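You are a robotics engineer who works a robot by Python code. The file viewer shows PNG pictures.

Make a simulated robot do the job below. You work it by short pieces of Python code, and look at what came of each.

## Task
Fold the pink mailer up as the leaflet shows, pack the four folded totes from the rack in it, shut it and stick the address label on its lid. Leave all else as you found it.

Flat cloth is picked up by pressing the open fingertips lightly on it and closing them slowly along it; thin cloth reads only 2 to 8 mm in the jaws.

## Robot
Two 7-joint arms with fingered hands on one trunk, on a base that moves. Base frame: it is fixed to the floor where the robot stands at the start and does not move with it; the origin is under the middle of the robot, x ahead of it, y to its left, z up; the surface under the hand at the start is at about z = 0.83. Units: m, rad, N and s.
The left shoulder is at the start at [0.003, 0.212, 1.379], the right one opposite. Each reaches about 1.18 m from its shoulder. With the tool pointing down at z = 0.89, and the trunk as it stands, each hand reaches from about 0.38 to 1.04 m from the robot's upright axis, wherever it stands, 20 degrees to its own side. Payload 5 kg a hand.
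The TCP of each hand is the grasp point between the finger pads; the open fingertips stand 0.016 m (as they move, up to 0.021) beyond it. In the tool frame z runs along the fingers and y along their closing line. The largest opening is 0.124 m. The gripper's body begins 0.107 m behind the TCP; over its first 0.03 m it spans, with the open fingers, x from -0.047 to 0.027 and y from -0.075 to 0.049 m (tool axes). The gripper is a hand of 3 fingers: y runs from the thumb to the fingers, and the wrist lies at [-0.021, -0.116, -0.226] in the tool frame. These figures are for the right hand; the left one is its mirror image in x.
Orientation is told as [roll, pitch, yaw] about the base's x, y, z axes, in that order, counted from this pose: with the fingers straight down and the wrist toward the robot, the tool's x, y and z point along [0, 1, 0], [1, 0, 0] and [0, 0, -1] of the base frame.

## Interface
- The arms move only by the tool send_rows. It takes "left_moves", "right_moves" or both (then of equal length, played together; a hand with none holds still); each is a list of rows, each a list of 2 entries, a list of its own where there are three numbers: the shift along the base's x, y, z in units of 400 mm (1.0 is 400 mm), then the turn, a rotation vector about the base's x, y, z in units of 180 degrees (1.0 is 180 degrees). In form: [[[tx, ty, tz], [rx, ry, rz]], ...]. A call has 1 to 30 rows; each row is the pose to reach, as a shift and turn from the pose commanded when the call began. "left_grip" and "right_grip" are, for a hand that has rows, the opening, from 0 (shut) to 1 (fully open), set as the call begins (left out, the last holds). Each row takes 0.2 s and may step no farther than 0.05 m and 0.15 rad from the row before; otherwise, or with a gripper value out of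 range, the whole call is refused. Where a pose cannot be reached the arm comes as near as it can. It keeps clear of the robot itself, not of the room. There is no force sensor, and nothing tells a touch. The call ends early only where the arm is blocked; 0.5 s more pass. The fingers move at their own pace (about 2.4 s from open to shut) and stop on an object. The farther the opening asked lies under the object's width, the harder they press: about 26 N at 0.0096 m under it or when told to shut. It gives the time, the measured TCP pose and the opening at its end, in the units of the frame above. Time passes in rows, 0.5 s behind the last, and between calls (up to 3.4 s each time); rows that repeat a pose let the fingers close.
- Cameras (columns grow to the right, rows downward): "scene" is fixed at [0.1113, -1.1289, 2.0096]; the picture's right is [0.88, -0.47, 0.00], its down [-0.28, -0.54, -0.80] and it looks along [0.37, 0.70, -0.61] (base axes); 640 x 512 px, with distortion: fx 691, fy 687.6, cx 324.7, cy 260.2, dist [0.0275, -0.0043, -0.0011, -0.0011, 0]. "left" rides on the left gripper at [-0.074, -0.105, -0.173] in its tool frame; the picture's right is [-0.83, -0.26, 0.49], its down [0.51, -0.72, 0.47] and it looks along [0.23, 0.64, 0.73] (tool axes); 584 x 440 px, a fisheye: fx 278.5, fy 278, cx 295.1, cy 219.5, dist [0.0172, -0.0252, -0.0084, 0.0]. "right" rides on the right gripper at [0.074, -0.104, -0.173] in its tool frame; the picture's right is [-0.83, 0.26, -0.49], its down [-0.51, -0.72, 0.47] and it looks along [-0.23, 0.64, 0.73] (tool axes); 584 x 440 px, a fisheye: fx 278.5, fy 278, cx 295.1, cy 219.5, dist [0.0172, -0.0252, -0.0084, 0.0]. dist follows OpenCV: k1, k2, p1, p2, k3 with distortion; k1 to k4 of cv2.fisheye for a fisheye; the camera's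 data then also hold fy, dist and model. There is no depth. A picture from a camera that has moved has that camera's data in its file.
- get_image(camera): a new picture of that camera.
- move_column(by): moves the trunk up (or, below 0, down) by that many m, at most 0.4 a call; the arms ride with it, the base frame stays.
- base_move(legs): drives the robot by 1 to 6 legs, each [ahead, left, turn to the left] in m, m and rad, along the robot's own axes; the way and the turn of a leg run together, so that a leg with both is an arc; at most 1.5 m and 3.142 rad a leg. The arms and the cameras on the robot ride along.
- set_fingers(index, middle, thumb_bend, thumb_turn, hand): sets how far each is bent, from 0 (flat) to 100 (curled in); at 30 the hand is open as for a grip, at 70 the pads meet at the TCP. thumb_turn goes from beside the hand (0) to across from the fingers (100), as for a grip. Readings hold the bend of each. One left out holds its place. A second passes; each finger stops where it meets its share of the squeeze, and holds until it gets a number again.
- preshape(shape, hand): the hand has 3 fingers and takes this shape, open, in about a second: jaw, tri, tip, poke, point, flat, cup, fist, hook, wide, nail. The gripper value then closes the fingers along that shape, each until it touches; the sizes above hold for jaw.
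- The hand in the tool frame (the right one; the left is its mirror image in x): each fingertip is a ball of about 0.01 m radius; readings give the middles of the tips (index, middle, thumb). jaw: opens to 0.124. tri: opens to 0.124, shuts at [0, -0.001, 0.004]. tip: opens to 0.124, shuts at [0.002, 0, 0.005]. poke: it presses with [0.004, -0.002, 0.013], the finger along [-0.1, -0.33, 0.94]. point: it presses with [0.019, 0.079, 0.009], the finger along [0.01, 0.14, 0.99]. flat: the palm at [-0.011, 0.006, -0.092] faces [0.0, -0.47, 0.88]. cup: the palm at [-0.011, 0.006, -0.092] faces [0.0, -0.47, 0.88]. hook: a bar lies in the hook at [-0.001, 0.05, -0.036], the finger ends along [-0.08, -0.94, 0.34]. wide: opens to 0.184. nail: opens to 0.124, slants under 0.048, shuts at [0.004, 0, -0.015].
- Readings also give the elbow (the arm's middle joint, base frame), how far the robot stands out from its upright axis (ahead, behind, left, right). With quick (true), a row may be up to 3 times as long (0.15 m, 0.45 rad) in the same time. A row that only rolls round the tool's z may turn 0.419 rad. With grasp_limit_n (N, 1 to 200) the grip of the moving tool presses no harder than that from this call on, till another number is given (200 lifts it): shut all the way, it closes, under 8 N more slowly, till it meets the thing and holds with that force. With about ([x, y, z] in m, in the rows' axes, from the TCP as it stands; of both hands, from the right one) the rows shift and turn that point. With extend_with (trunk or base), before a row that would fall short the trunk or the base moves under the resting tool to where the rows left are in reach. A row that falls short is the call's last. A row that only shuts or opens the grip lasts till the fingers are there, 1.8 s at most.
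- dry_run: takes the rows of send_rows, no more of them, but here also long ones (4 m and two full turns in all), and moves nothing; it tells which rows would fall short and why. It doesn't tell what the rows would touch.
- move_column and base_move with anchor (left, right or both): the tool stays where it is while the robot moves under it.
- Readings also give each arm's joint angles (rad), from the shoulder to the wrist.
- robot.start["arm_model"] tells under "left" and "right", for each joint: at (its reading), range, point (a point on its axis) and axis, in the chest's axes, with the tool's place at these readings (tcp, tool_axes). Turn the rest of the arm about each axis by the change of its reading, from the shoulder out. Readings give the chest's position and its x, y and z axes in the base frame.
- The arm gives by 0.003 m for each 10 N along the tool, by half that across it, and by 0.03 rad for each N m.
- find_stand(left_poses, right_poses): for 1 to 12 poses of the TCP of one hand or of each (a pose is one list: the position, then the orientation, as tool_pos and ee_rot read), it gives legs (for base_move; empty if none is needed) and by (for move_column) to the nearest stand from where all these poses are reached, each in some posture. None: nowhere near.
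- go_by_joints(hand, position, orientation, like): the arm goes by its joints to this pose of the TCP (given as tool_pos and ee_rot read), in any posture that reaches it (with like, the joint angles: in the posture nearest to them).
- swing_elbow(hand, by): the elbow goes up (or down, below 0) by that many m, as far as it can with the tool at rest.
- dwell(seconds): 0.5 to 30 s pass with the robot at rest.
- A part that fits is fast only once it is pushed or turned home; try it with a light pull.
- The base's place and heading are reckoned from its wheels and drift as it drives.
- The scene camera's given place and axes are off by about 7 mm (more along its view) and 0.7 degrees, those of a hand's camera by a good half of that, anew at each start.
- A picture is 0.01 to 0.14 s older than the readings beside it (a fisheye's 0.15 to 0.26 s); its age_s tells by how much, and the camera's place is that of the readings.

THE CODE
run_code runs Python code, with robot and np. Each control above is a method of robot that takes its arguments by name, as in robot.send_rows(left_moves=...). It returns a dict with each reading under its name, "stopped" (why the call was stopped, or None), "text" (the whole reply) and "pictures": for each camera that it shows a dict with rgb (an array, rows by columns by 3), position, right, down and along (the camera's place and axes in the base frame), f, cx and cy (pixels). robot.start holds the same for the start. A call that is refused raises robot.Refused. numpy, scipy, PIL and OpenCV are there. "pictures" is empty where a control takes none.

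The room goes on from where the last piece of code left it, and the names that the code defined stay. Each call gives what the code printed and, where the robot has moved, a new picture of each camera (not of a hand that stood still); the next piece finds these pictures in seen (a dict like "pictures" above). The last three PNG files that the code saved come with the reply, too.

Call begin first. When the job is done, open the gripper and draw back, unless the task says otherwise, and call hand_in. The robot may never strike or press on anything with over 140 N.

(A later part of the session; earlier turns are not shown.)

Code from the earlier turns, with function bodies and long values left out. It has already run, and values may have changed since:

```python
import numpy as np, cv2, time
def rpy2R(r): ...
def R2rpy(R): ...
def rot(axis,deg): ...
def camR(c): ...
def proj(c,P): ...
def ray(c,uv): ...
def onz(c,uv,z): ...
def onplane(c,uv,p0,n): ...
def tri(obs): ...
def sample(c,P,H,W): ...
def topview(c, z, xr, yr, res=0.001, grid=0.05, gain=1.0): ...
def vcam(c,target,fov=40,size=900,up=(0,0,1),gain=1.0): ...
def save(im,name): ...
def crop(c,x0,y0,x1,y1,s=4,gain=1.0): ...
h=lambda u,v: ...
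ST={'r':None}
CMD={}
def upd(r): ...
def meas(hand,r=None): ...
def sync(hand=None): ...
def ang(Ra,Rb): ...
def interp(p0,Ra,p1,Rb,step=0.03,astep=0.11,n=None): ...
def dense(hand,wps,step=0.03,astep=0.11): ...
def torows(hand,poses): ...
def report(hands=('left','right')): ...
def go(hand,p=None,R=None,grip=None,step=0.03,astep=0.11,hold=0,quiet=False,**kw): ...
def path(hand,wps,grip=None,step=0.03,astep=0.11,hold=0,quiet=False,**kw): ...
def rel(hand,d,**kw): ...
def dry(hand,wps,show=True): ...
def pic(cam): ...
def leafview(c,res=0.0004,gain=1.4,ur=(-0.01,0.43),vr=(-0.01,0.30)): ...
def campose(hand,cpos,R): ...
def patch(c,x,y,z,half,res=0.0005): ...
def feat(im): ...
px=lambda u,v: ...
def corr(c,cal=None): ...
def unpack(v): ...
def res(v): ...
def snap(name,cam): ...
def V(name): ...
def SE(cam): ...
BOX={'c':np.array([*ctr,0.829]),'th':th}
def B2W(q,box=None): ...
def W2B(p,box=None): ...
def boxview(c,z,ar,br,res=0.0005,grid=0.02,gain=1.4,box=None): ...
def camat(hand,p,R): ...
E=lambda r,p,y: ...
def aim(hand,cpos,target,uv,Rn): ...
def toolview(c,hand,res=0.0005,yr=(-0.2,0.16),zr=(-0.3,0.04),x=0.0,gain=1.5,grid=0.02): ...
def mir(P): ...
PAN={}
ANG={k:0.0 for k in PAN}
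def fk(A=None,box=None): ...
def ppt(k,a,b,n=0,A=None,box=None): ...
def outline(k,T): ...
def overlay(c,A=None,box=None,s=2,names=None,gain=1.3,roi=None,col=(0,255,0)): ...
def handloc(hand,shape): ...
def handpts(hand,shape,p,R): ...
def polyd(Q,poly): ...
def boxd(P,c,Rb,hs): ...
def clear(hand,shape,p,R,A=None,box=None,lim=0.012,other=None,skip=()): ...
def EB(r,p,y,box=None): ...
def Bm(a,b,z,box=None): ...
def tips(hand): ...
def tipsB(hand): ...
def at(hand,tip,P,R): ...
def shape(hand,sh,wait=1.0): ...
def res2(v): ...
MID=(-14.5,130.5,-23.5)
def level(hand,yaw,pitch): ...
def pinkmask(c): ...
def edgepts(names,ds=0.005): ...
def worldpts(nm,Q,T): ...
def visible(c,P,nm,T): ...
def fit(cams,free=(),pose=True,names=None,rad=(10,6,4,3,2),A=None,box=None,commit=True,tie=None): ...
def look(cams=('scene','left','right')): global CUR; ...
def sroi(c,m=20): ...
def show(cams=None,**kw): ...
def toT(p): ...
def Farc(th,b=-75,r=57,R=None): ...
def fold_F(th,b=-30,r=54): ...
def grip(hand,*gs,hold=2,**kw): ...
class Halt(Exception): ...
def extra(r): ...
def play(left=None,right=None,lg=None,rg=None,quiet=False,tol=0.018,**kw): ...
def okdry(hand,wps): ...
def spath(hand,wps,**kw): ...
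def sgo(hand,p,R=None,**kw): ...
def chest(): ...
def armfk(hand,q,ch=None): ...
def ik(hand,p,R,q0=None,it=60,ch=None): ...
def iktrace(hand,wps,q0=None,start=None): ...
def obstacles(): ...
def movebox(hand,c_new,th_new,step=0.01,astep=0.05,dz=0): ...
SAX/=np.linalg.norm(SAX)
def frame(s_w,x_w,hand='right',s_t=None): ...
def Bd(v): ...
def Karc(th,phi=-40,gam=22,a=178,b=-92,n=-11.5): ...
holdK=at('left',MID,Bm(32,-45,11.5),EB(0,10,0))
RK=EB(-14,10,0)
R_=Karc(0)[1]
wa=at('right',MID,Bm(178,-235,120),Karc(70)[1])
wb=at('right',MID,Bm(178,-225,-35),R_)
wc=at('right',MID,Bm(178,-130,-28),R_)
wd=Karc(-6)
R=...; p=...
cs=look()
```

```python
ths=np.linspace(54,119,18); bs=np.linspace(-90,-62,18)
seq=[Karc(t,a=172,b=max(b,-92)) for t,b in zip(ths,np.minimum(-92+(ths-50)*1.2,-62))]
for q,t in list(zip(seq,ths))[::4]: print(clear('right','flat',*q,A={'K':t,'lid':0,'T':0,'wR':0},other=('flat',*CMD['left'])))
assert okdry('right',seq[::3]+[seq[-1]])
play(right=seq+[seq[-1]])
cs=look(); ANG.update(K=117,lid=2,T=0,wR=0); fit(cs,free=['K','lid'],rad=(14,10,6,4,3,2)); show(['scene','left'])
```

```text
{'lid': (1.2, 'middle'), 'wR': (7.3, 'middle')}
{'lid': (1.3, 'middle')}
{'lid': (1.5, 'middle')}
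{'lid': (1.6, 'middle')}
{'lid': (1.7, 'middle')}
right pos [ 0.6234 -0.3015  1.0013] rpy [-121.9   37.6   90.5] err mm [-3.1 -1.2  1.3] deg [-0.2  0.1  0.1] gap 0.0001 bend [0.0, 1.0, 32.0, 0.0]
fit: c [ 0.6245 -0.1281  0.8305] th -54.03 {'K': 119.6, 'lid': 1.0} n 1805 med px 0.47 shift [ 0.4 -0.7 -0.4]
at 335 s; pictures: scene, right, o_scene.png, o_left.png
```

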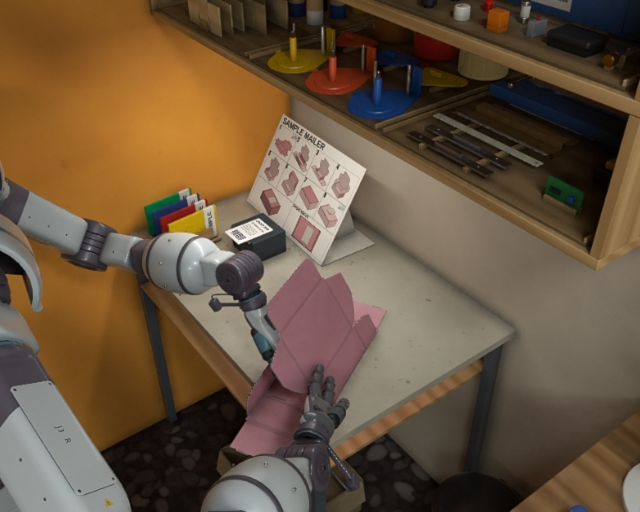

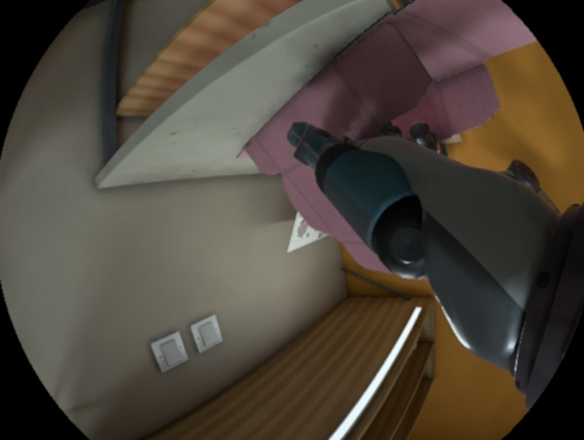

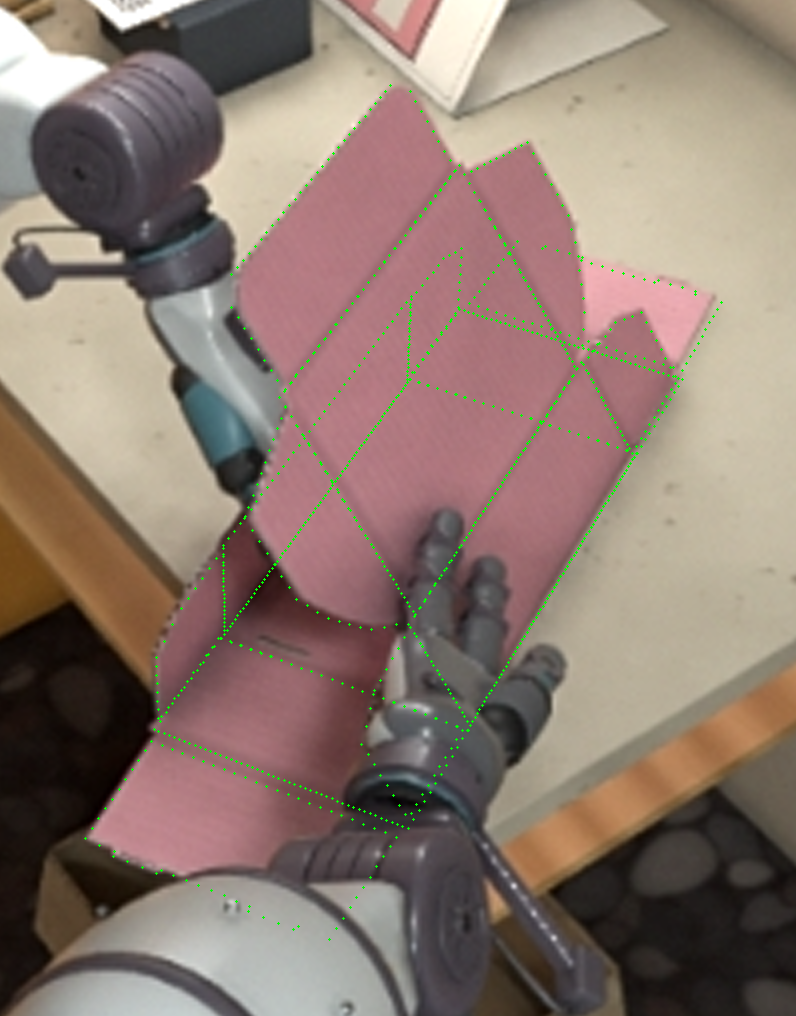

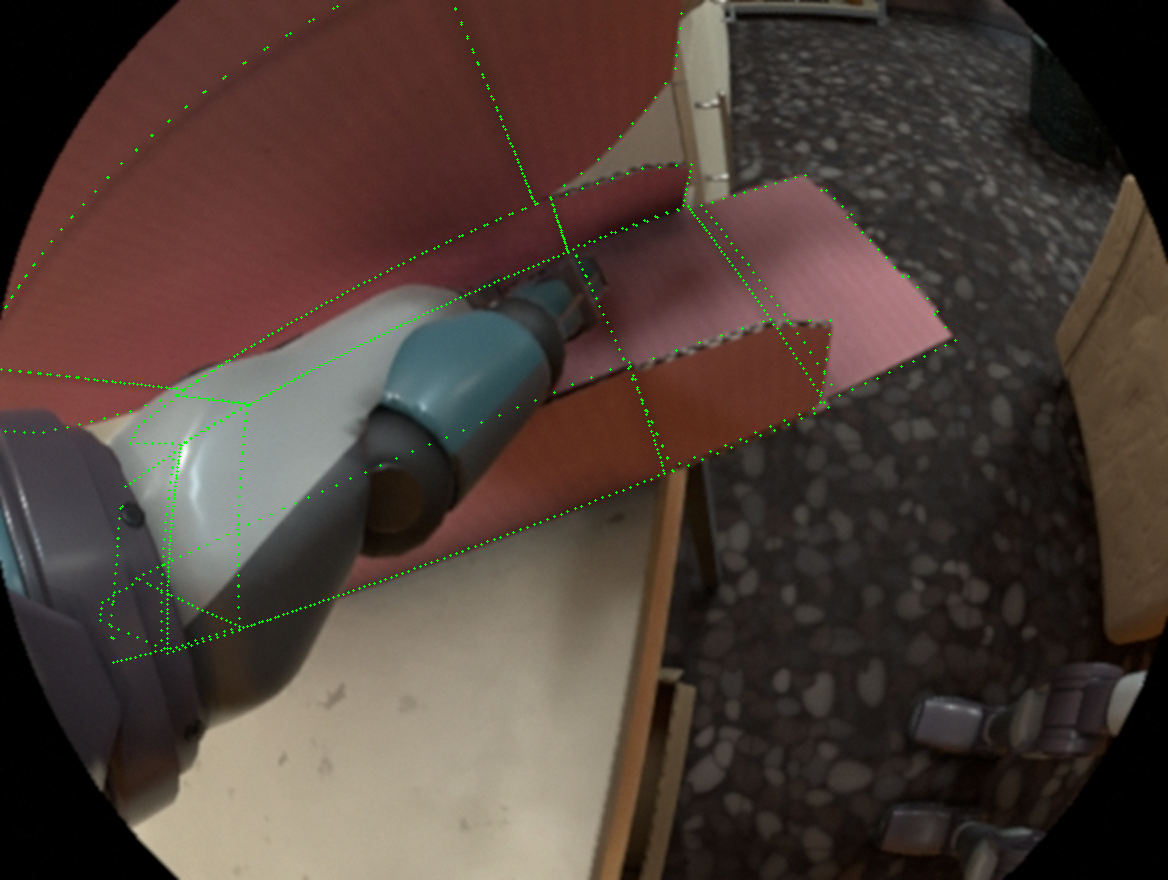

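```python
play(right=[Karc(t,a=172,b=-62) for t in range(116,61,-4)],quiet=True)
upd(robot.dwell(seconds=1))
cs=look(); ANG.update(K=88,lid=0); fit(cs,free=['K','lid','F'],rad=(14,10,6,4,3,2)); show(['scene','left'])
```

```text
fit: c [ 0.6241 -0.1245  0.8305] th -53.65 {'K': 68.8, 'lid': 29.1, 'F': 91.6} n 1717 med px 0.50 shift [-0.4  3.6  0.4]
at 339 s; pictures: scene, right, o_scene.png, o_left.png
```

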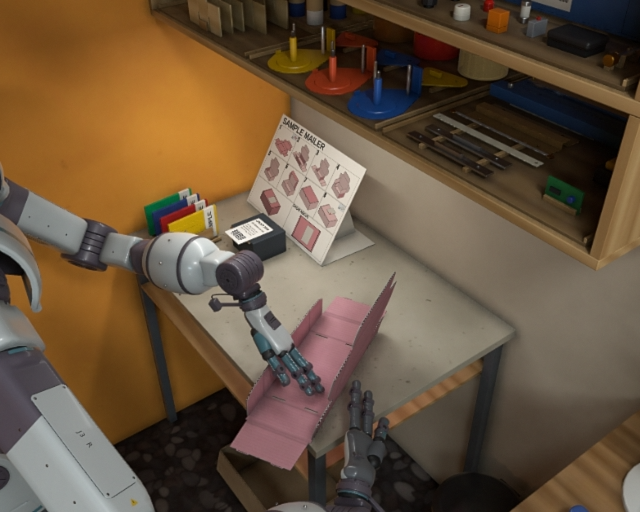

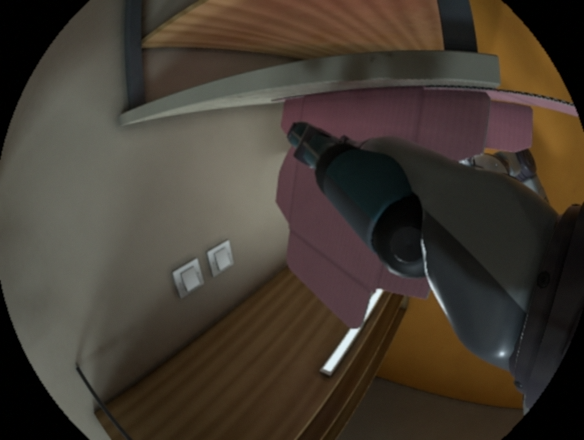

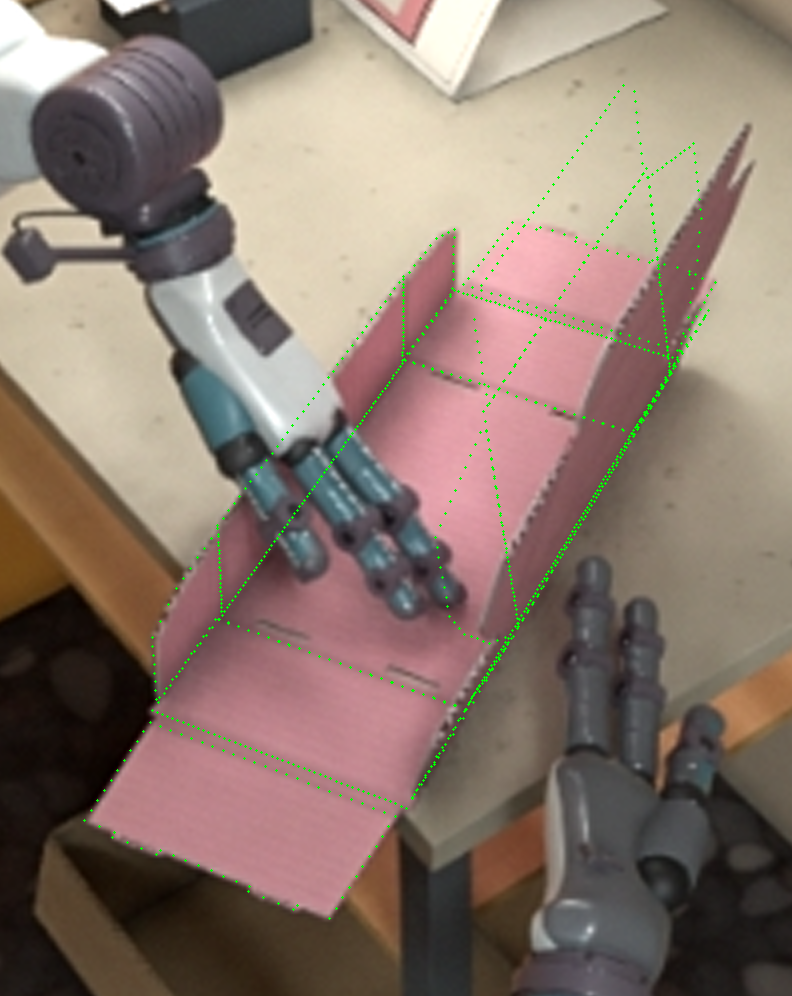

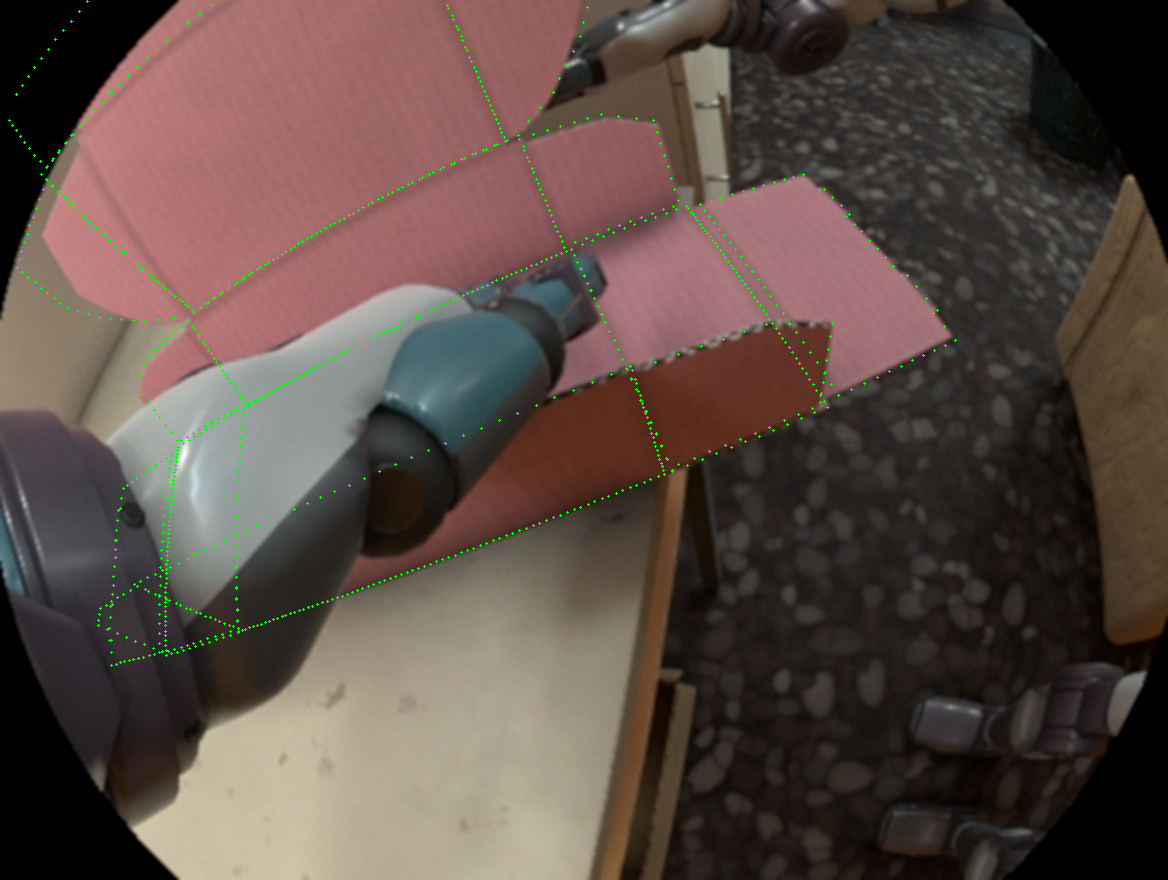

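```python
ANG.update(K=73,lid=0); fit(cs,free=['K','lid'],rad=(10,6,4,3,2)); show(['scene','right']); print(clear('right','flat',*meas('right'),lim=0.04))
```

```text
fit: c [ 0.6247 -0.1247  0.8305] th -53.78 {'K': 73.2, 'lid': 4.0} n 2335 med px 0.50 shift [ 0.6 -0.2 -0.1]
{'K': (23.5, 'middle'), 'lid': (17.4, 'middle'), 'eKR': (33.5, 'middle'), 'wR': (28.0, 'middle')}
at 339 s; pictures: o_scene.png, o_right.png
```

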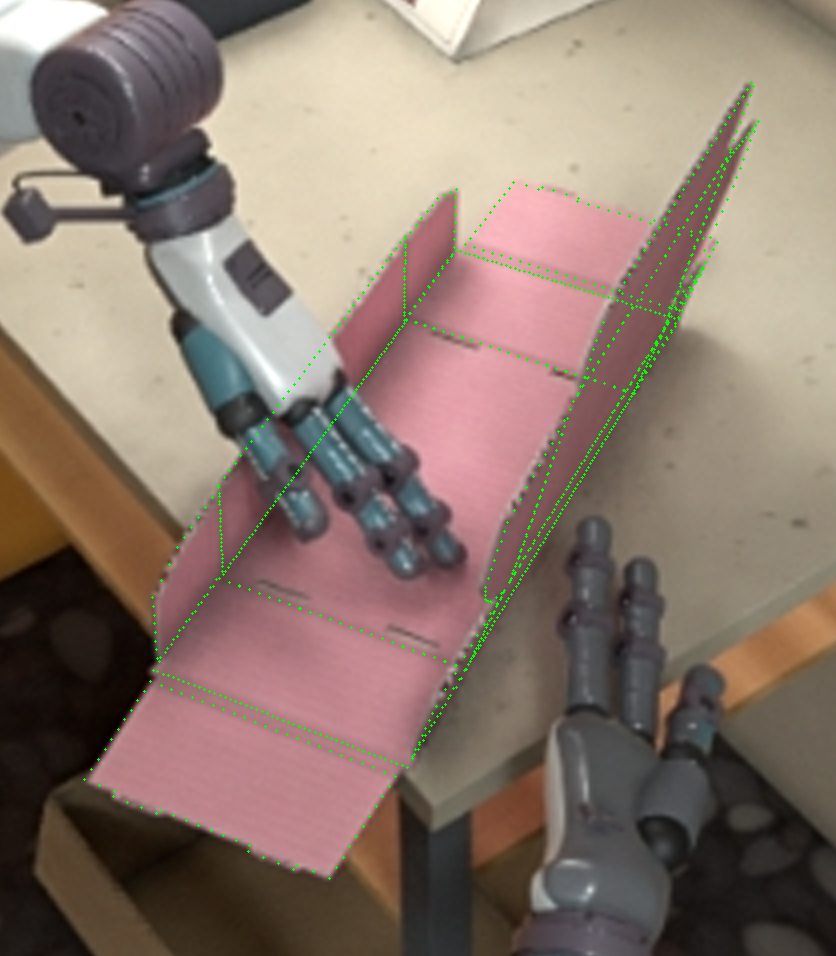

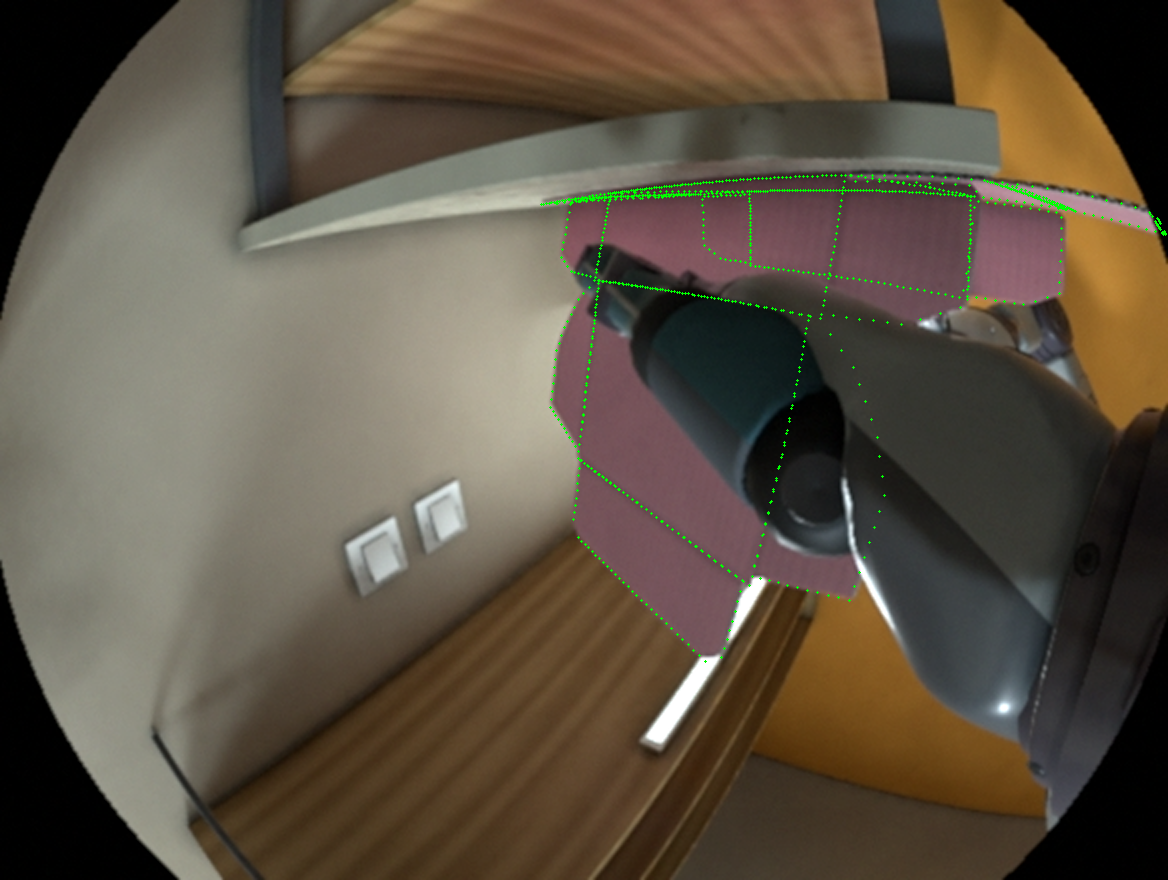

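```python
print(clear('left','flat',*meas('left'),A={'K':132,'lid':0},lim=0.02))
def foldK(th,hold_s,a=150):
    seq=dense('right',[Karc(66,a=a,b=-62,phi=-30)],0.01)+[Karc(t,a=a,b=-62,phi=-30) for t in np.linspace(70,th,16)]
    print(clear('right','flat',*seq[-1],A={'K':th,'lid':0},other=('flat',*CMD['left'])))
    assert okdry('right',seq[::3]+[seq[-1]])
    play(right=seq+[seq[-1]],quiet=True)
    cs=look(); ANG.update(K=th,lid=0); fit(cs,free=['K','lid'],rad=(10,6,4,3,2))
    upd(robot.dwell(seconds=hold_s))
    play(right=[Karc(t,a=a,b=-62,phi=-30) for t in np.linspace(th-3,62,18)],quiet=True)
    upd(robot.dwell(seconds=1.5))
    cs=look()
    for g in (78,84,90,96): fit(cs,free=['K','lid'],A={'K':g,'lid':0},pose=False,rad=(8,6,4,3,2),commit=False)
foldK(132,10)
ANG.update(K=86,lid=0); show(['scene'])
```

```text
{'base': (-3.4, 'middle'), 'F': (7.4, 'thumb'), 'K': (12.6, 'index'), 'lid': (11.9, 'index'), 'T': (11.8, 'flange'), 'eFR': (14.7, 'thumb'), 'wR': (18.0, 'thumb'), 'table': (-1.6, 'middle')}
{'K': (1.3, 'middle'), 'lid': (1.2, 'middle'), 'other': (24.0, 'middle-index')}
fit: c [ 0.6242 -0.1271  0.8305] th -54.00 {'K': 131.2, 'lid': 1.6} n 1633 med px 0.49 shift [-0.6 -2.4 -0.2]
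fit: c [ 0.6242 -0.1271  0.8305] th -54.00 {'K': 70.4, 'lid': 14.5} n 1430 med px 0.50 shift []
fit: c [ 0.6242 -0.1271  0.8305] th -54.00 {'K': 70.4, 'lid': 14.4} n 1431 med px 0.50 shift []
fit: c [ 0.6242 -0.1271  0.8305] th -54.00 {'K': 111.0, 'lid': -29.0} n 1557 med px 0.50 shift []
fit: c [ 0.6242 -0.1271  0.8305] th -54.00 {'K': 111.0, 'lid': -19.3} n 1649 med px 0.50 shift []
at 360 s; pictures: scene, right, o_scene.png
```

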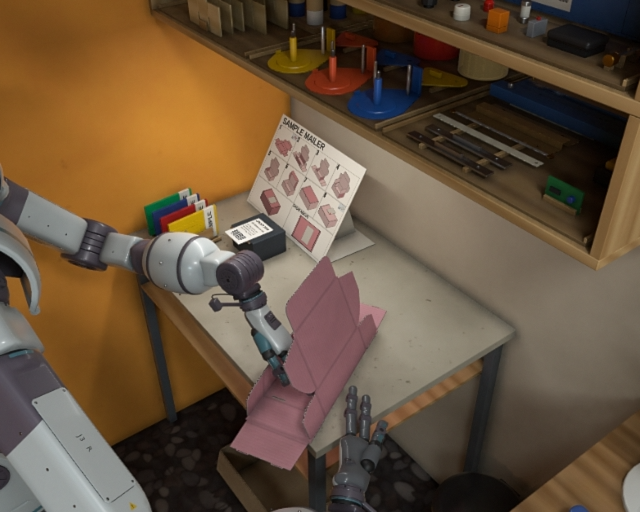

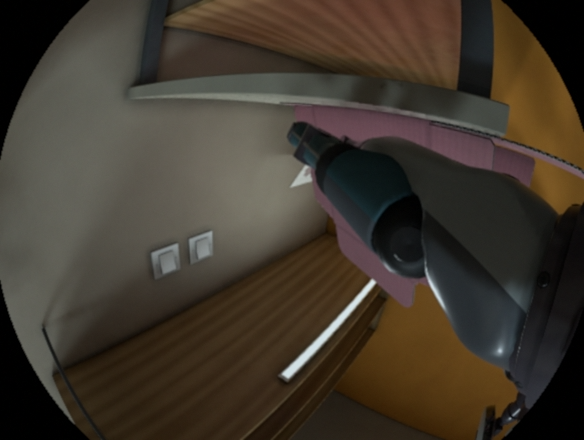

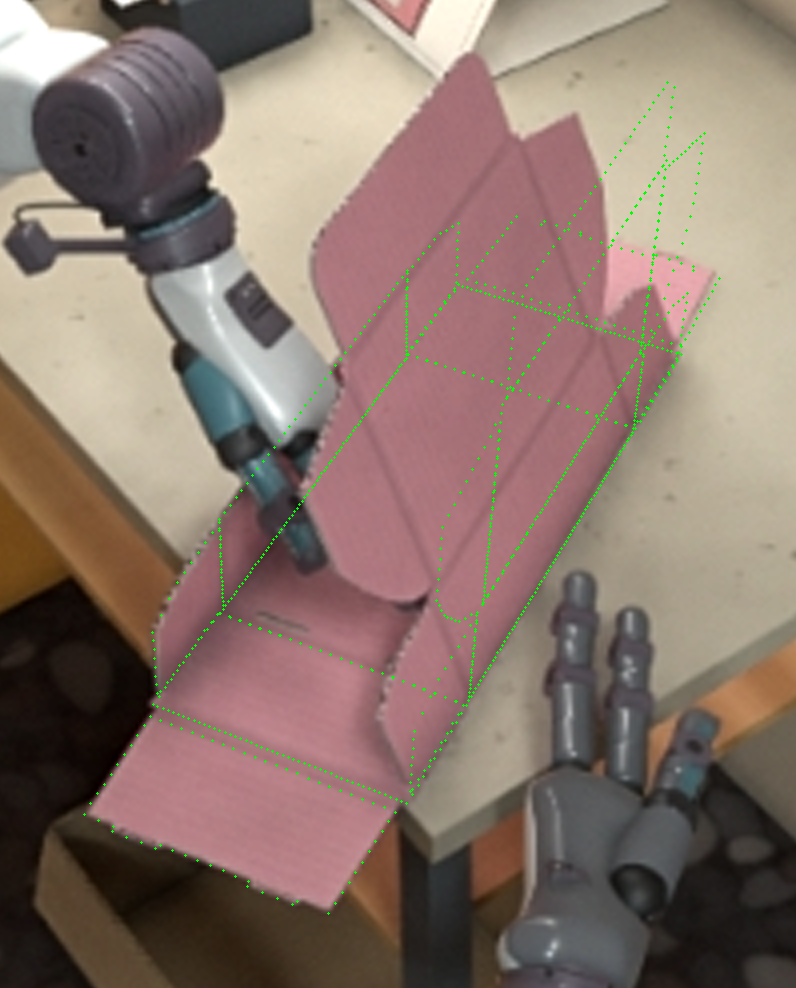

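```python
ANG.update(K=110,lid=0); fit(cs,free=['K','lid'],rad=(10,6,4,3,2))
upd(robot.dwell(seconds=20)); cs=look(); fit(cs,free=['K','lid','F'],rad=(10,6,4,3,2)); show(['scene'])
```

```text
fit: c [ 0.6258 -0.1253  0.8305] th -54.03 {'K': 113.1, 'lid': -5.0} n 1432 med px 0.50 shift [ 1.6  1.9 -0. ]
fit: c [ 0.6246 -0.127   0.8305] th -53.80 {'K': 110.1, 'lid': -0.5, 'F': 90.8} n 1983 med px 0.45 shift [-1.2 -1.8  0.2]
at 380 s; pictures: scene, o_scene.png
```

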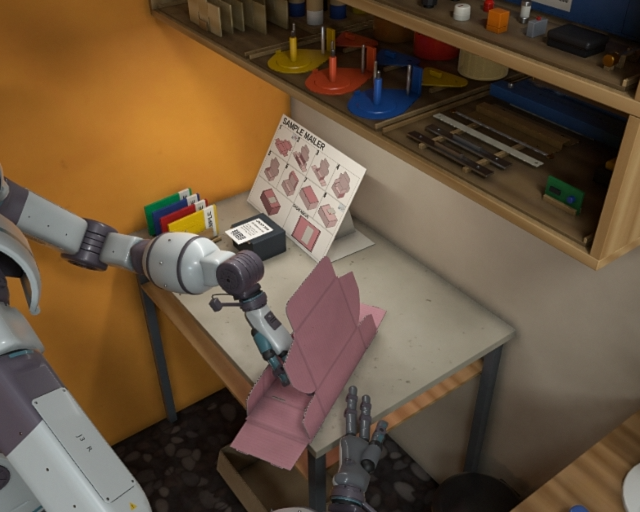

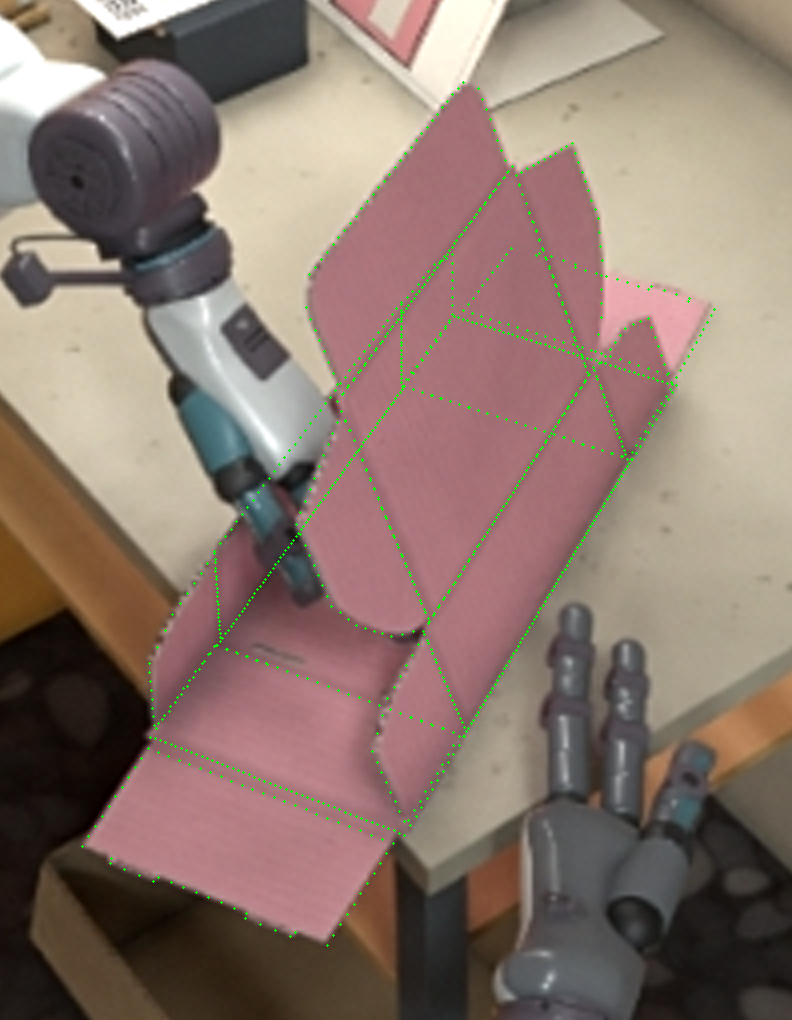

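```python
lib7=r'''
def stickR(az,el,phi,hand='right',s_t=None):
    # az: heading of the fingers in the box frame, el: slope downward, phi: 0 palm down, + turns the thumb side down
    a,e=np.radians([az,el]); s=np.array([np.cos(a)*np.cos(e),np.sin(a)*np.cos(e),-np.sin(e)])
    side=np.array([-np.sin(a),np.cos(a),0])*(1 if hand=='right' else -1); up=np.array([np.cos(a)*np.sin(e),np.sin(a)*np.sin(e),np.cos(e)])
    f=np.radians(phi); return frame(Bd(s),Bd(side*np.cos(f)-up*np.sin(f)),hand,s_t)
def mind(hand,shape,tip,P,R,T,obs,other=None,excl=0.022,skip=()):
    q,nm=handloc(hand,shape); t=np.array(tip,float)/1000*(np.array([-1,1,1]) if hand=='left' else 1)
    dt=np.linalg.norm(q[:,:3]-t,axis=1); m=dt>excl; W=(q[m,:3]-t)@R.T+P; r=q[m,3]
    w=1/np.clip(dt[m]/0.06,0.3,1)
    best=(9,'')
    for k,(Rk,tk) in T.items():
        if k in skip or k[0]=='s': continue
        d=(polyd((W-tk)@Rk,PAN[k][3])-r)*w; i=d.argmin()
        if d[i]<best[0]: best=(d[i],k+':'+nm[m][i])
    for k,o in obs.items():
        d=(boxd(W,*o)-r); i=d.argmin()
        if d[i]<best[0]: best=(d[i],k+':'+nm[m][i])
    if other is not None:
        d=np.linalg.norm(W[:,None]-other[0][::2],axis=-1)-r[:,None]-other[1][::2]-0.008
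        if d.min()<best[0]: best=(d.min(),'other')
    return best
def search(hand,shape,tip,states,azs,els,phis,other=None,top=8,s_t=None):
    obs=obstacles(); Ts=[fk(A) for _,A in states]; oh=handpts('left' if hand=='right' else 'right',*other) if other else None; out=[]
    for az in azs:
        for el in els:
            for ph in phis:
                R=stickR(az,el,ph,hand,s_t); out.append((min(mind(hand,shape,tip,P,R,T,obs,oh) for (P,_),T in zip(states,Ts)),az,el,ph))
    out.sort(key=lambda o:-o[0][0])
    for o in out[:top]: print('%.1f'%(o[0][0]*1000),o[0][1],o[1:])
    return out
'''
open('lib7.py','w').write(lib7); exec(lib7)
ANG.update(K=110,lid=0,F=92)
t0=time.time()
st=[(ppt('lid',235,-85,n,{'K':k}),{'K':k}) for k,n in ((110,25),(110,11.5),(85,11.5),(55,11.5))]
o=search('right','flat',MID,st,(50,60,70,80),(0,15,30),(-60,-30,0,30,60,90,120),other=('flat',*meas('left')),top=12)
print(time.time()-t0)
```

```text
24.0 wR:middle (60, 0, -30)
22.5 lid:index (50, 0, -60)
22.3 lid:index (60, 0, -60)
21.4 other (50, 15, -30)
18.5 wR:middle (60, 15, -30)
17.6 wR:middle (50, 30, -30)
16.0 wR:middle (70, 0, -30)
14.9 lid:index (60, 15, -60)
14.6 wR:middle (60, 30, 60)
14.5 wR:middle (70, 0, -60)
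14.5 other (50, 0, -30)
13.8 other (50, 30, 0)
1.6373522281646729
at 380 s; pictures: none, as the robot has not moved
```

```python
def chk(hand,shape,wps,A=None,other=None,lim=0.012,n=6,skip=(),start=None):
    p,R=start or CMD[hand]; worst={}
    for i,w in enumerate(wps):
        for q in interp(p,R,np.array(w[0]),w[1],n=n):
            for k,v in clear(hand,shape,*q,A=A,other=other,lim=lim,skip=skip).items():
                if (i,k) not in worst or v[0]<worst[i,k][0]: worst[i,k]=v
        p,R=np.array(w[0]),w[1]
    print('chk',hand,worst)
Rb=stickR(55,10,-30)
oth=('flat',*meas('left'))
w0=at('right',MID,Bm(130,-230,110),CMD['right'][1]); w1=at('right',MID,Bm(100,-280,160),stickR(80,10,50)); w2=at('right',MID,Bm(-20,-240,150),Rb)
def Kback(k,n=11.5): return at('right',MID,ppt('lid',235,-85,n,{'K':k}),Rb)
w3=Kback(110,28)
chk('right','flat',[w0,w1,w2,w3],other=oth,lim=0.02); iktrace('right',[w0,w1,w2,w3,Kback(60)])
spath('right',[w0,w1,w2],quiet=True); spath('right',[w3],step=0.015)
def backK(k,hold_s=0):
    play(right=[Kback(t) for t in np.linspace(112,k,14)]+[Kback(k)],quiet=True)
    cs=look(); ANG.update(K=k+6,lid=-10); fit(cs,free=['K','lid'],rad=(14,10,6,4,3,2),pose=False)
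    if hold_s: upd(robot.dwell(seconds=hold_s))
    play(right=[Kback(t) for t in np.linspace(k+3,112,14)]+[w3],quiet=True); upd(robot.dwell(seconds=1))
backK(66)
def multifit(free,grid,pose=False,cams=None,**kw):
    import io,contextlib,itertools
    cams=cams or list(CUR.values()); res=[]
    for g in itertools.product(*grid):
        with contextlib.redirect_stdout(io.StringIO()): a,b=fit(cams,free=free,A=dict(zip(free,g)),pose=pose,commit=False,rad=(9,6,4,2),**kw)
        res.append((score(cams,a,b),a,b))
    res.sort(key=lambda r:-r[0])
    for r in res[:3]: print('score %.3f'%r[0],{k:round(float(r[1][k]),1) for k in free})
    ANG.update(res[0][1]); BOX.update(res[0][2])
def render(c,A=None,box=None):
    T=fk(A,box); H,W=c['rgb'].shape[:2]; m=np.zeros((H,W),np.uint8)
    for k in PAN:
        P=outline(k,T); P=np.vstack([P,P[:1]])
        Q=np.vstack([np.linspace(P[i],P[i+1],max(2,int(np.linalg.norm(P[i+1]-P[i])/0.012))) for i in range(len(P)-1)])
        if ((Q-c['position'])@c['along']).min()<-0.05: continue
        cv2.fillPoly(m,[np.round(proj(c,Q)*8).astype(np.int32)],1,shift=3)
    return m>0
def score(cams,A,box):
    s=0
    for c in cams:
        if 'pm' not in c: c['pm']=pinkmask(c)
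        m=render(c,A,box); k=c['pm']; s+=((m&k).sum()-0.7*(m&~k).sum())/max(k.sum(),2000)
    return s
cs=look(); multifit(['K','lid'],[(75,85,95,105),(-10,0)]); show(['scene'])
```

```text
chk right {(3, 'lid'): (17.7, 'middle'), (3, 'wR'): (19.6, 'middle'), (3, 'other'): (30.9, 'index-palm2')}
  q [ 0.34  1.31 -1.1   1.51  0.67  1.32 -2.21] err 0.000 margin 0.69 elbow [ 0.05 -0.67  1.23] wrist [ 0.34 -0.63  0.9 ]
  q [ 0.16  1.72 -1.17  2.18  1.7   0.8  -1.39] err 0.000 margin 0.34 elbow [ 0.01 -0.69  1.42] wrist [ 0.18 -0.52  1.04]
  q [ 0.09  1.25 -1.23  2.47  2.13  1.15 -0.81] err 0.000 margin 0.05 elbow [ 0.01 -0.66  1.2 ] wrist [ 0.1  -0.26  1.02]
  q [ 0.33  0.97 -1.16  2.31  2.46  1.1  -1.08] err 0.000 margin 0.07 elbow [ 0.08 -0.59  1.09] wrist [ 0.24 -0.18  1.01]
  q [ 0.43  1.16 -1.08  2.17  2.57  0.83 -0.92] err 0.000 margin 0.23 elbow [ 0.08 -0.64  1.18] wrist [ 0.33 -0.3   1.02]
right pos [ 0.454  -0.1124  0.9064] rpy [ 32.9 -25.5 -20.1] err mm [-2.3 -0.7  2.3] deg [-0.1 -0.  -0. ] gap 0.0001 bend [0.0, 0.0, 32.0, 0.0]
fit: c [ 0.6246 -0.127   0.8305] th -53.80 {'K': 70.1, 'lid': -4.1} n 2412 med px 0.60 shift []
score 1.358 {'K': 84.1, 'lid': -4.1}
score 1.357 {'K': 83.6, 'lid': -3.7}
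score 1.357 {'K': 83.6, 'lid': -3.6}
at 399 s; pictures: scene, right, o_scene.png
```

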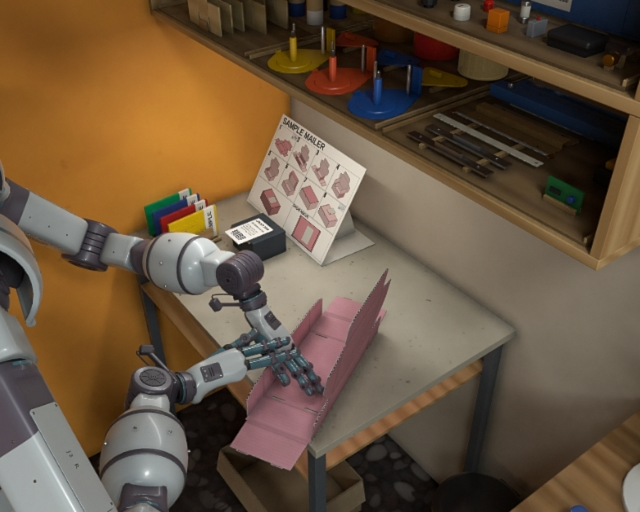

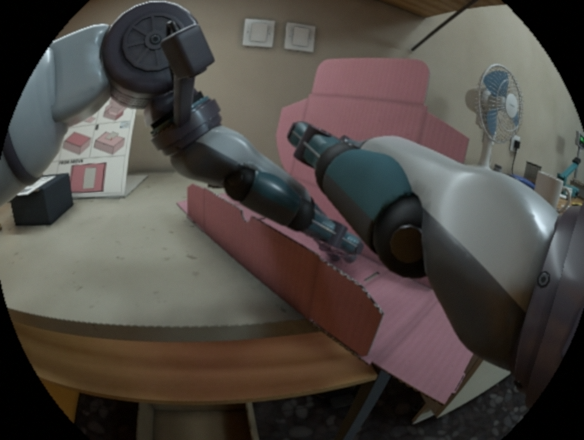

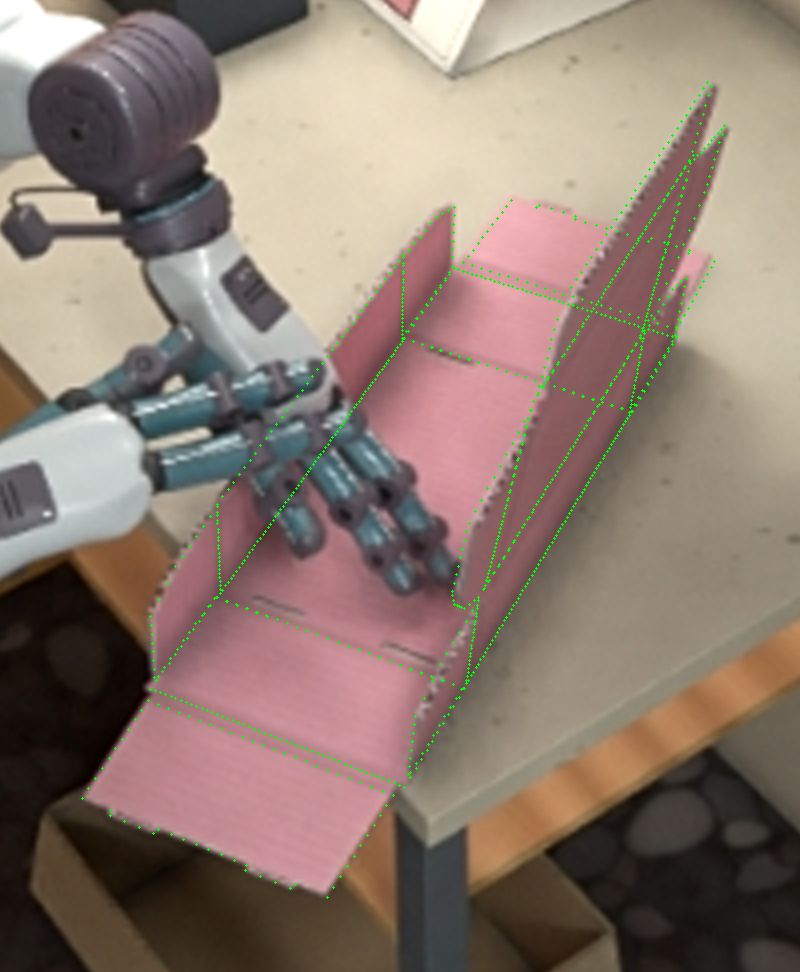

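```python
fit(cs,free=['K','lid','F'],rad=(4,3,2))
rel('left',[0,0,0.025],step=0.01,quiet=True)
RK=EB(-14,10,0)
chk('left','flat',[at('left',MID,Bm(26,45,28),RK),at('left',MID,Bm(26,45,0),RK)],other=('flat',*meas('right')))
sgo('left',*at('left',MID,Bm(26,45,26),RK),quiet=True); go('left',*at('left',MID,Bm(26,45,0),RK),step=0.004,hold=1); print(tipsB('left'))
oth=('flat',*meas('left'))
def earpt(k,psi,n=-11.5,r=52,hh=42):
    sa=1 if k[1]=='K' else -1; sb=1 if k[2]=='L' else -1
    return ppt(k,sa*(76.5+hh),sb*(114.5+r),n,{k:psi})
for k,azs in (('eKR',(100,110,120,130,140)),('eFR',(40,50,60,70,80))):
    st=[(earpt(k,p_),{k:p_}) for p_ in (0,30,60,90,120)]
    print(k); search('right','flat',MID,st,azs,(15,25,35,45,55),(-60,-30,0,30,60),other=oth)
```

```text
fit: c [ 0.6244 -0.1266  0.8305] th -53.68 {'K': 83.4, 'lid': -3.6, 'F': 91.6} n 2143 med px 0.49 shift [-0.2  0.5  0.1]
chk left {(0, 'other'): (27.1, 'thumb-index'), (1, 'base'): (-9.6, 'middle'), (1, 'table'): (-10.4, 'middle'), (1, 'F'): (1.4, 'thumb')}
left pos [ 0.5829 -0.0265  0.838 ] rpy [-13.9   8.4 -53.7] err mm [ 0.9 -0.2  3.8] deg [-1.2 -1.  -0.1] gap 0.0002 bend [0.0, 0.0, 70.0, 0.0]
[[ 16.9  16.9  23.7]
 [ 29.8  45.6  10. ]
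 [-27.3 -10.2  65.2]]
eKR
8.2 eKR:middle (110, 45, 60)
7.1 oR:thumb (130, 25, 60)
7.0 wR:palm1 (120, 35, 60)
6.1 eKR:index (140, 15, 30)
5.8 iR:thumb (120, 25, 60)
5.3 eKR:middle (110, 55, 60)
5.3 eKR:index (110, 35, 60)
2.5 eKR:index (130, 25, 30)
eFR
16.8 eFR:index (70, 45, 60)
15.3 eFR:middle (70, 55, 60)
14.3 eFR:index (70, 35, 60)
11.4 eFR:middle (80, 35, 60)
10.8 eFR:middle (80, 45, 60)
10.1 eFR:middle (80, 55, 60)
8.2 eFR:index (60, 55, 60)
7.1 eFR:index (60, 45, 60)
at 404 s; pictures: scene, left
```

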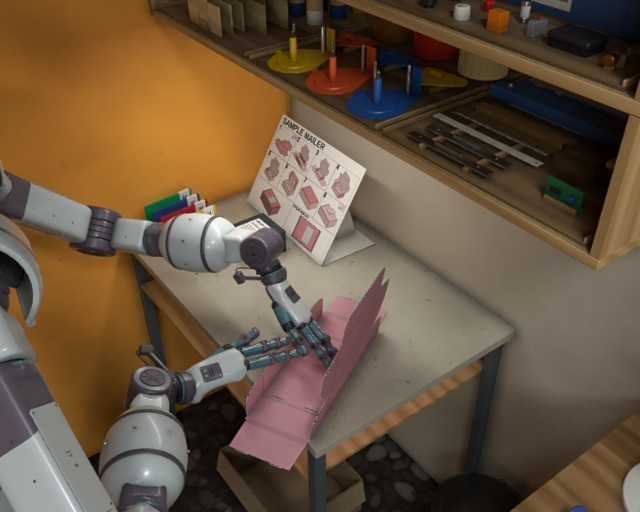

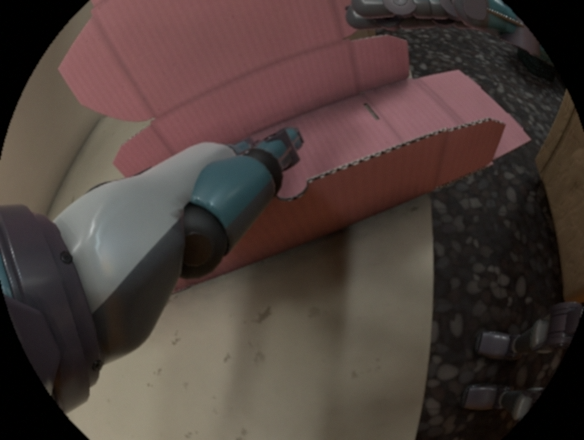

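```python
def pushpose(hand,shape,tip,k,P,R,A,side=-1,gap=0.0):
    # slide the hand along the panel's normal till it just touches that face
    Rk,tk=fk(A)[k]; n=Rk[:,2]*side; p,_=at(hand,tip,P,R); p=p+n*0.04
    for _ in range(12):
        W,r,_n=handpts(hand,shape,p,R); d=(polyd((W-tk)@Rk,PAN[k][3])-r).min()-gap
        if abs(d)<2e-4: break
        p=p-n*d
    return p,R
def earpose(k,psi,gap=0.0,hand='right',r=50,hh=42,el=30):
    az={'eFR':45+0.55*psi,'eKR':128-0.28*psi,'eFL':-(45+0.55*psi),'eKL':-(128-0.28*psi)}[k]
    return pushpose(hand,'flat',MID,k,earpt(k,psi,r=r,hh=hh),stickR(az,el,0,hand),{k:psi},gap=gap)
for k in ('eFR','eKR'):
    for ps in (0,30,60,90,120):
        w=earpose(k,ps,r=50 if k=='eFR' else 60); print(k,ps,clear('right','flat',*w,A={k:ps},other=oth,lim=0.02))
k='eFR'
pre=earpose(k,0,0.02); up=(pre[0]+[0,0,0.085],pre[1]); mid=at('right',MID,Bm(-60,-170,150),stickR(50,20,-10))
chk('right','flat',[mid,up,pre],other=oth,lim=0.02); iktrace('right',[mid,up,pre]+[earpose(k,p_) for p_ in (60,120)])
```

```text
eFR 0 {'eFR': (0.0, 'middle')}
eFR 30 {'eFR': (-0.0, 'middle')}
eFR 60 {'eFR': (-0.0, 'middle')}
eFR 90 {'eFR': (0.0, 'middle')}
eFR 120 {'F': (14.5, 'index'), 'eFR': (0.0, 'middle')}
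eKR 0 {'eKR': (-0.0, 'middle')}
eKR 30 {'eKR': (-0.0, 'middle')}
eKR 60 {'eKR': (-0.0, 'middle')}
eKR 90 {'eKR': (0.0, 'middle')}
eKR 120 {'eKR': (-0.0, 'middle')}
chk right {(2, 'eFR'): (20.0, 'middle')}
  q [ 0.3   1.01 -1.27  2.51  2.56  1.47 -1.47] err 0.038 margin 0.00 elbow [ 0.06 -0.6   1.1 ] wrist [ 0.16 -0.17  1.06]
  q [ 0.19  0.78 -1.12  2.51  2.68  1.72 -1.83] err 0.058 margin 0.00 elbow [ 0.04 -0.52  1.02] wrist [ 0.16 -0.1   1.08]
  q [ 0.03  0.75 -1.04  2.41  2.59  1.5  -1.8 ] err 0.012 margin 0.00 elbow [-0.01 -0.51  1.01] wrist [ 0.15 -0.1   1.03]
  q [ 0.5   1.3  -1.36  2.33  2.86  0.71 -1.77] err 0.000 margin 0.00 elbow [ 0.07 -0.66  1.23] wrist [ 0.23 -0.31  1.02]
  q [ 1.57  1.22 -2.32  2.01  2.53 -0.   -1.46] err 0.009 margin 0.00 elbow [ 0.19 -0.65  1.33] wrist [ 0.38 -0.4   1.02]
at 404 s; pictures: none, as the robot has not moved
```

```python
print(ST['r']['right_joint angles'],ST['r']['right_elbow'])
for q in ([0.4,1.1,-0.7,1.8,2.3,0.2,-1.2],[0.3,1.0,-0.5,1.9,2.3,0.2,-1.2],[0.5,1.0,-0.5,1.7,2.3,0.2,-1.2]):
    p,R,pts,_=armfk('right',q); print(p.round(3),np.degrees(R2rpy(R)).round(0),'tip',(p+R@np.array(MID)/1000).round(3),pts[5].round(2),clear('right','flat',p,R,other=oth,lim=0.1))
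```

```text
[0.347, 0.979, -1.182, 2.327, 2.456, 1.115, -1.072] [0.0811, -0.5893, 1.0973]
[ 0.696 -0.342  0.951] [  2. -43.  17.] tip [ 0.777 -0.334  1.057] [ 0.48 -0.44  1.04] {'lid': (41.3, 'thumb'), 'T': (43.7, 'thumb'), 'wR': (41.2, 'thumb')}
[ 0.698 -0.291  1.026] [ 13. -52.   9.] tip [ 0.766 -0.299  1.141] [ 0.47 -0.4   1.07] {'lid': (25.0, 'thumb'), 'T': (-5.8, 'thumb'), 'wR': (30.8, 'thumb')}
[ 0.799 -0.402  1.101] [  7. -57.   5.] tip [ 0.853 -0.415  1.223] [ 0.56 -0.47  1.12] {'lid': (87.6, 'cam'), 'T': (67.0, 'cam'), 'wR': (75.9, 'cam')}
at 404 s; pictures: none, as the robot has not moved
```

```python
for q in ([0.1,1.0,-0.4,1.9,2.3,0.5,-1.2],[0.0,1.0,-0.3,1.9,2.3,0.5,-1.2],[0.1,0.9,-0.15,2.0,2.3,0.6,-1.2],[0.1,0.9,-0.15,2.0,-0.5,-0.8,1.4]):
    p,R,pts,_=armfk('right',q); print(p.round(3),np.degrees(R2rpy(R)).round(0),'tip',(p+R@np.array(MID)/1000).round(3),pts[5].round(2),clear('right','flat',p,R,other=oth,lim=0.15))
```

```text
[ 0.67  -0.396  0.962] [ 14. -49. -11.] tip [ 0.737 -0.429  1.073] [ 0.42 -0.42  1.02] {'K': (143.2, 'cam'), 'lid': (73.5, 'thumb'), 'T': (76.0, 'thumb'), 'eKR': (111.8, 'cam'), 'wR': (56.1, 'thumb')}
[ 0.653 -0.433  0.953] [ 13. -48. -13.] tip [ 0.719 -0.469  1.062] [ 0.41 -0.45  1.01] {'lid': (107.3, 'thumb'), 'T': (110.0, 'thumb'), 'eKR': (118.4, 'cam'), 'wR': (77.4, 'cam'), 'iR': (146.7, 'cam')}
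[ 0.698 -0.437  1.128] [ 37. -60. -40.] tip [ 0.725 -0.493  1.246] [ 0.44 -0.43  1.11] {'lid': (116.8, 'cam'), 'T': (101.0, 'cam'), 'wR': (95.2, 'cam')}
[ 0.685 -0.49   1.061] [  5. -51. -24.] tip [ 0.737 -0.532  1.177] [ 0.44 -0.43  1.11] {'lid': (95.5, 'cam'), 'T': (92.5, 'cam'), 'wR': (61.8, 'cam'), 'fan': (139.0, 'middle')}
at 404 s; pictures: none, as the robot has not moved
```

```python
qA=np.array([-0.05,1.0,-0.3,1.95,2.3,0.45,-1.2]); A_=armfk('right',qA)[:2]
w0=at('right',MID,Bm(40,-230,170),stickR(70,10,-20))
chk('right','flat',[w0,A_],other=oth,lim=0.04)
spath('right',[w0,A_])
q=np.array(ST['r']['right_joint angles']); print(q)
qB=q.copy(); qB[4]=q[4]-np.pi+0.3; qB[5]=-q[5]; qB[6]=q[6]+np.pi-0.3
for s in np.linspace(0,1,6):
    p,R,_,_=armfk('right',q+(qB-q)*s); print(p.round(3),clear('right','flat',p,R,other=oth,lim=0.08))
```

```text
chk right {(1, 'wR'): (1.1, 'thumb')}
right pos [ 0.6229 -0.3931  0.9399] rpy [ 14.8 -45.8  -9.5] err mm [-3.1  0.3  1. ] deg [ 0.1 -0.2  0.2] gap 0.0001 bend [0.0, 1.0, 32.0, 0.0]
[ 0.447  1.281 -1.023  1.955  2.175  0.742 -0.785]
[ 0.623 -0.392  0.94 ] {'lid': (70.4, 'thumb'), 'T': (72.8, 'thumb'), 'wR': (41.1, 'thumb')}
[ 0.584 -0.29   0.945] {'lid': (7.9, 'index'), 'T': (9.0, 'index'), 'wR': (3.9, 'palm2')}
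[ 0.528 -0.256  0.894] {'K': (58.5, 'middle'), 'lid': (-11.4, 'middle'), 'T': (59.1, 'middle'), 'eKR': (69.2, 'middle'), 'wR': (-11.6, 'middle')}
[ 0.511 -0.294  0.835] {'base': (59.5, 'index'), 'K': (-5.2, 'index'), 'lid': (-6.8, 'index'), 'eKR': (-0.5, 'index'), 'wR': (-10.1, 'index'), 'oR': (65.6, 'index'), 'table': (48.0, 'middle'), 'leg': (71.4, 'middle')}
[ 0.548 -0.366  0.825] {'K': (41.5, 'thumb'), 'lid': (44.5, 'thumb'), 'eKR': (28.1, 'thumb'), 'wR': (32.0, 'thumb'), 'oR': (78.2, 'thumb'), 'sR': (79.5, 'thumb'), 'iR': (79.5, 'thumb'), 'table': (58.8, 'index'), 'leg': (66.8, 'thumb')}
[ 0.61  -0.419  0.895] {'wR': (63.0, 'thumb')}
at 408 s; pictures: scene, right
```

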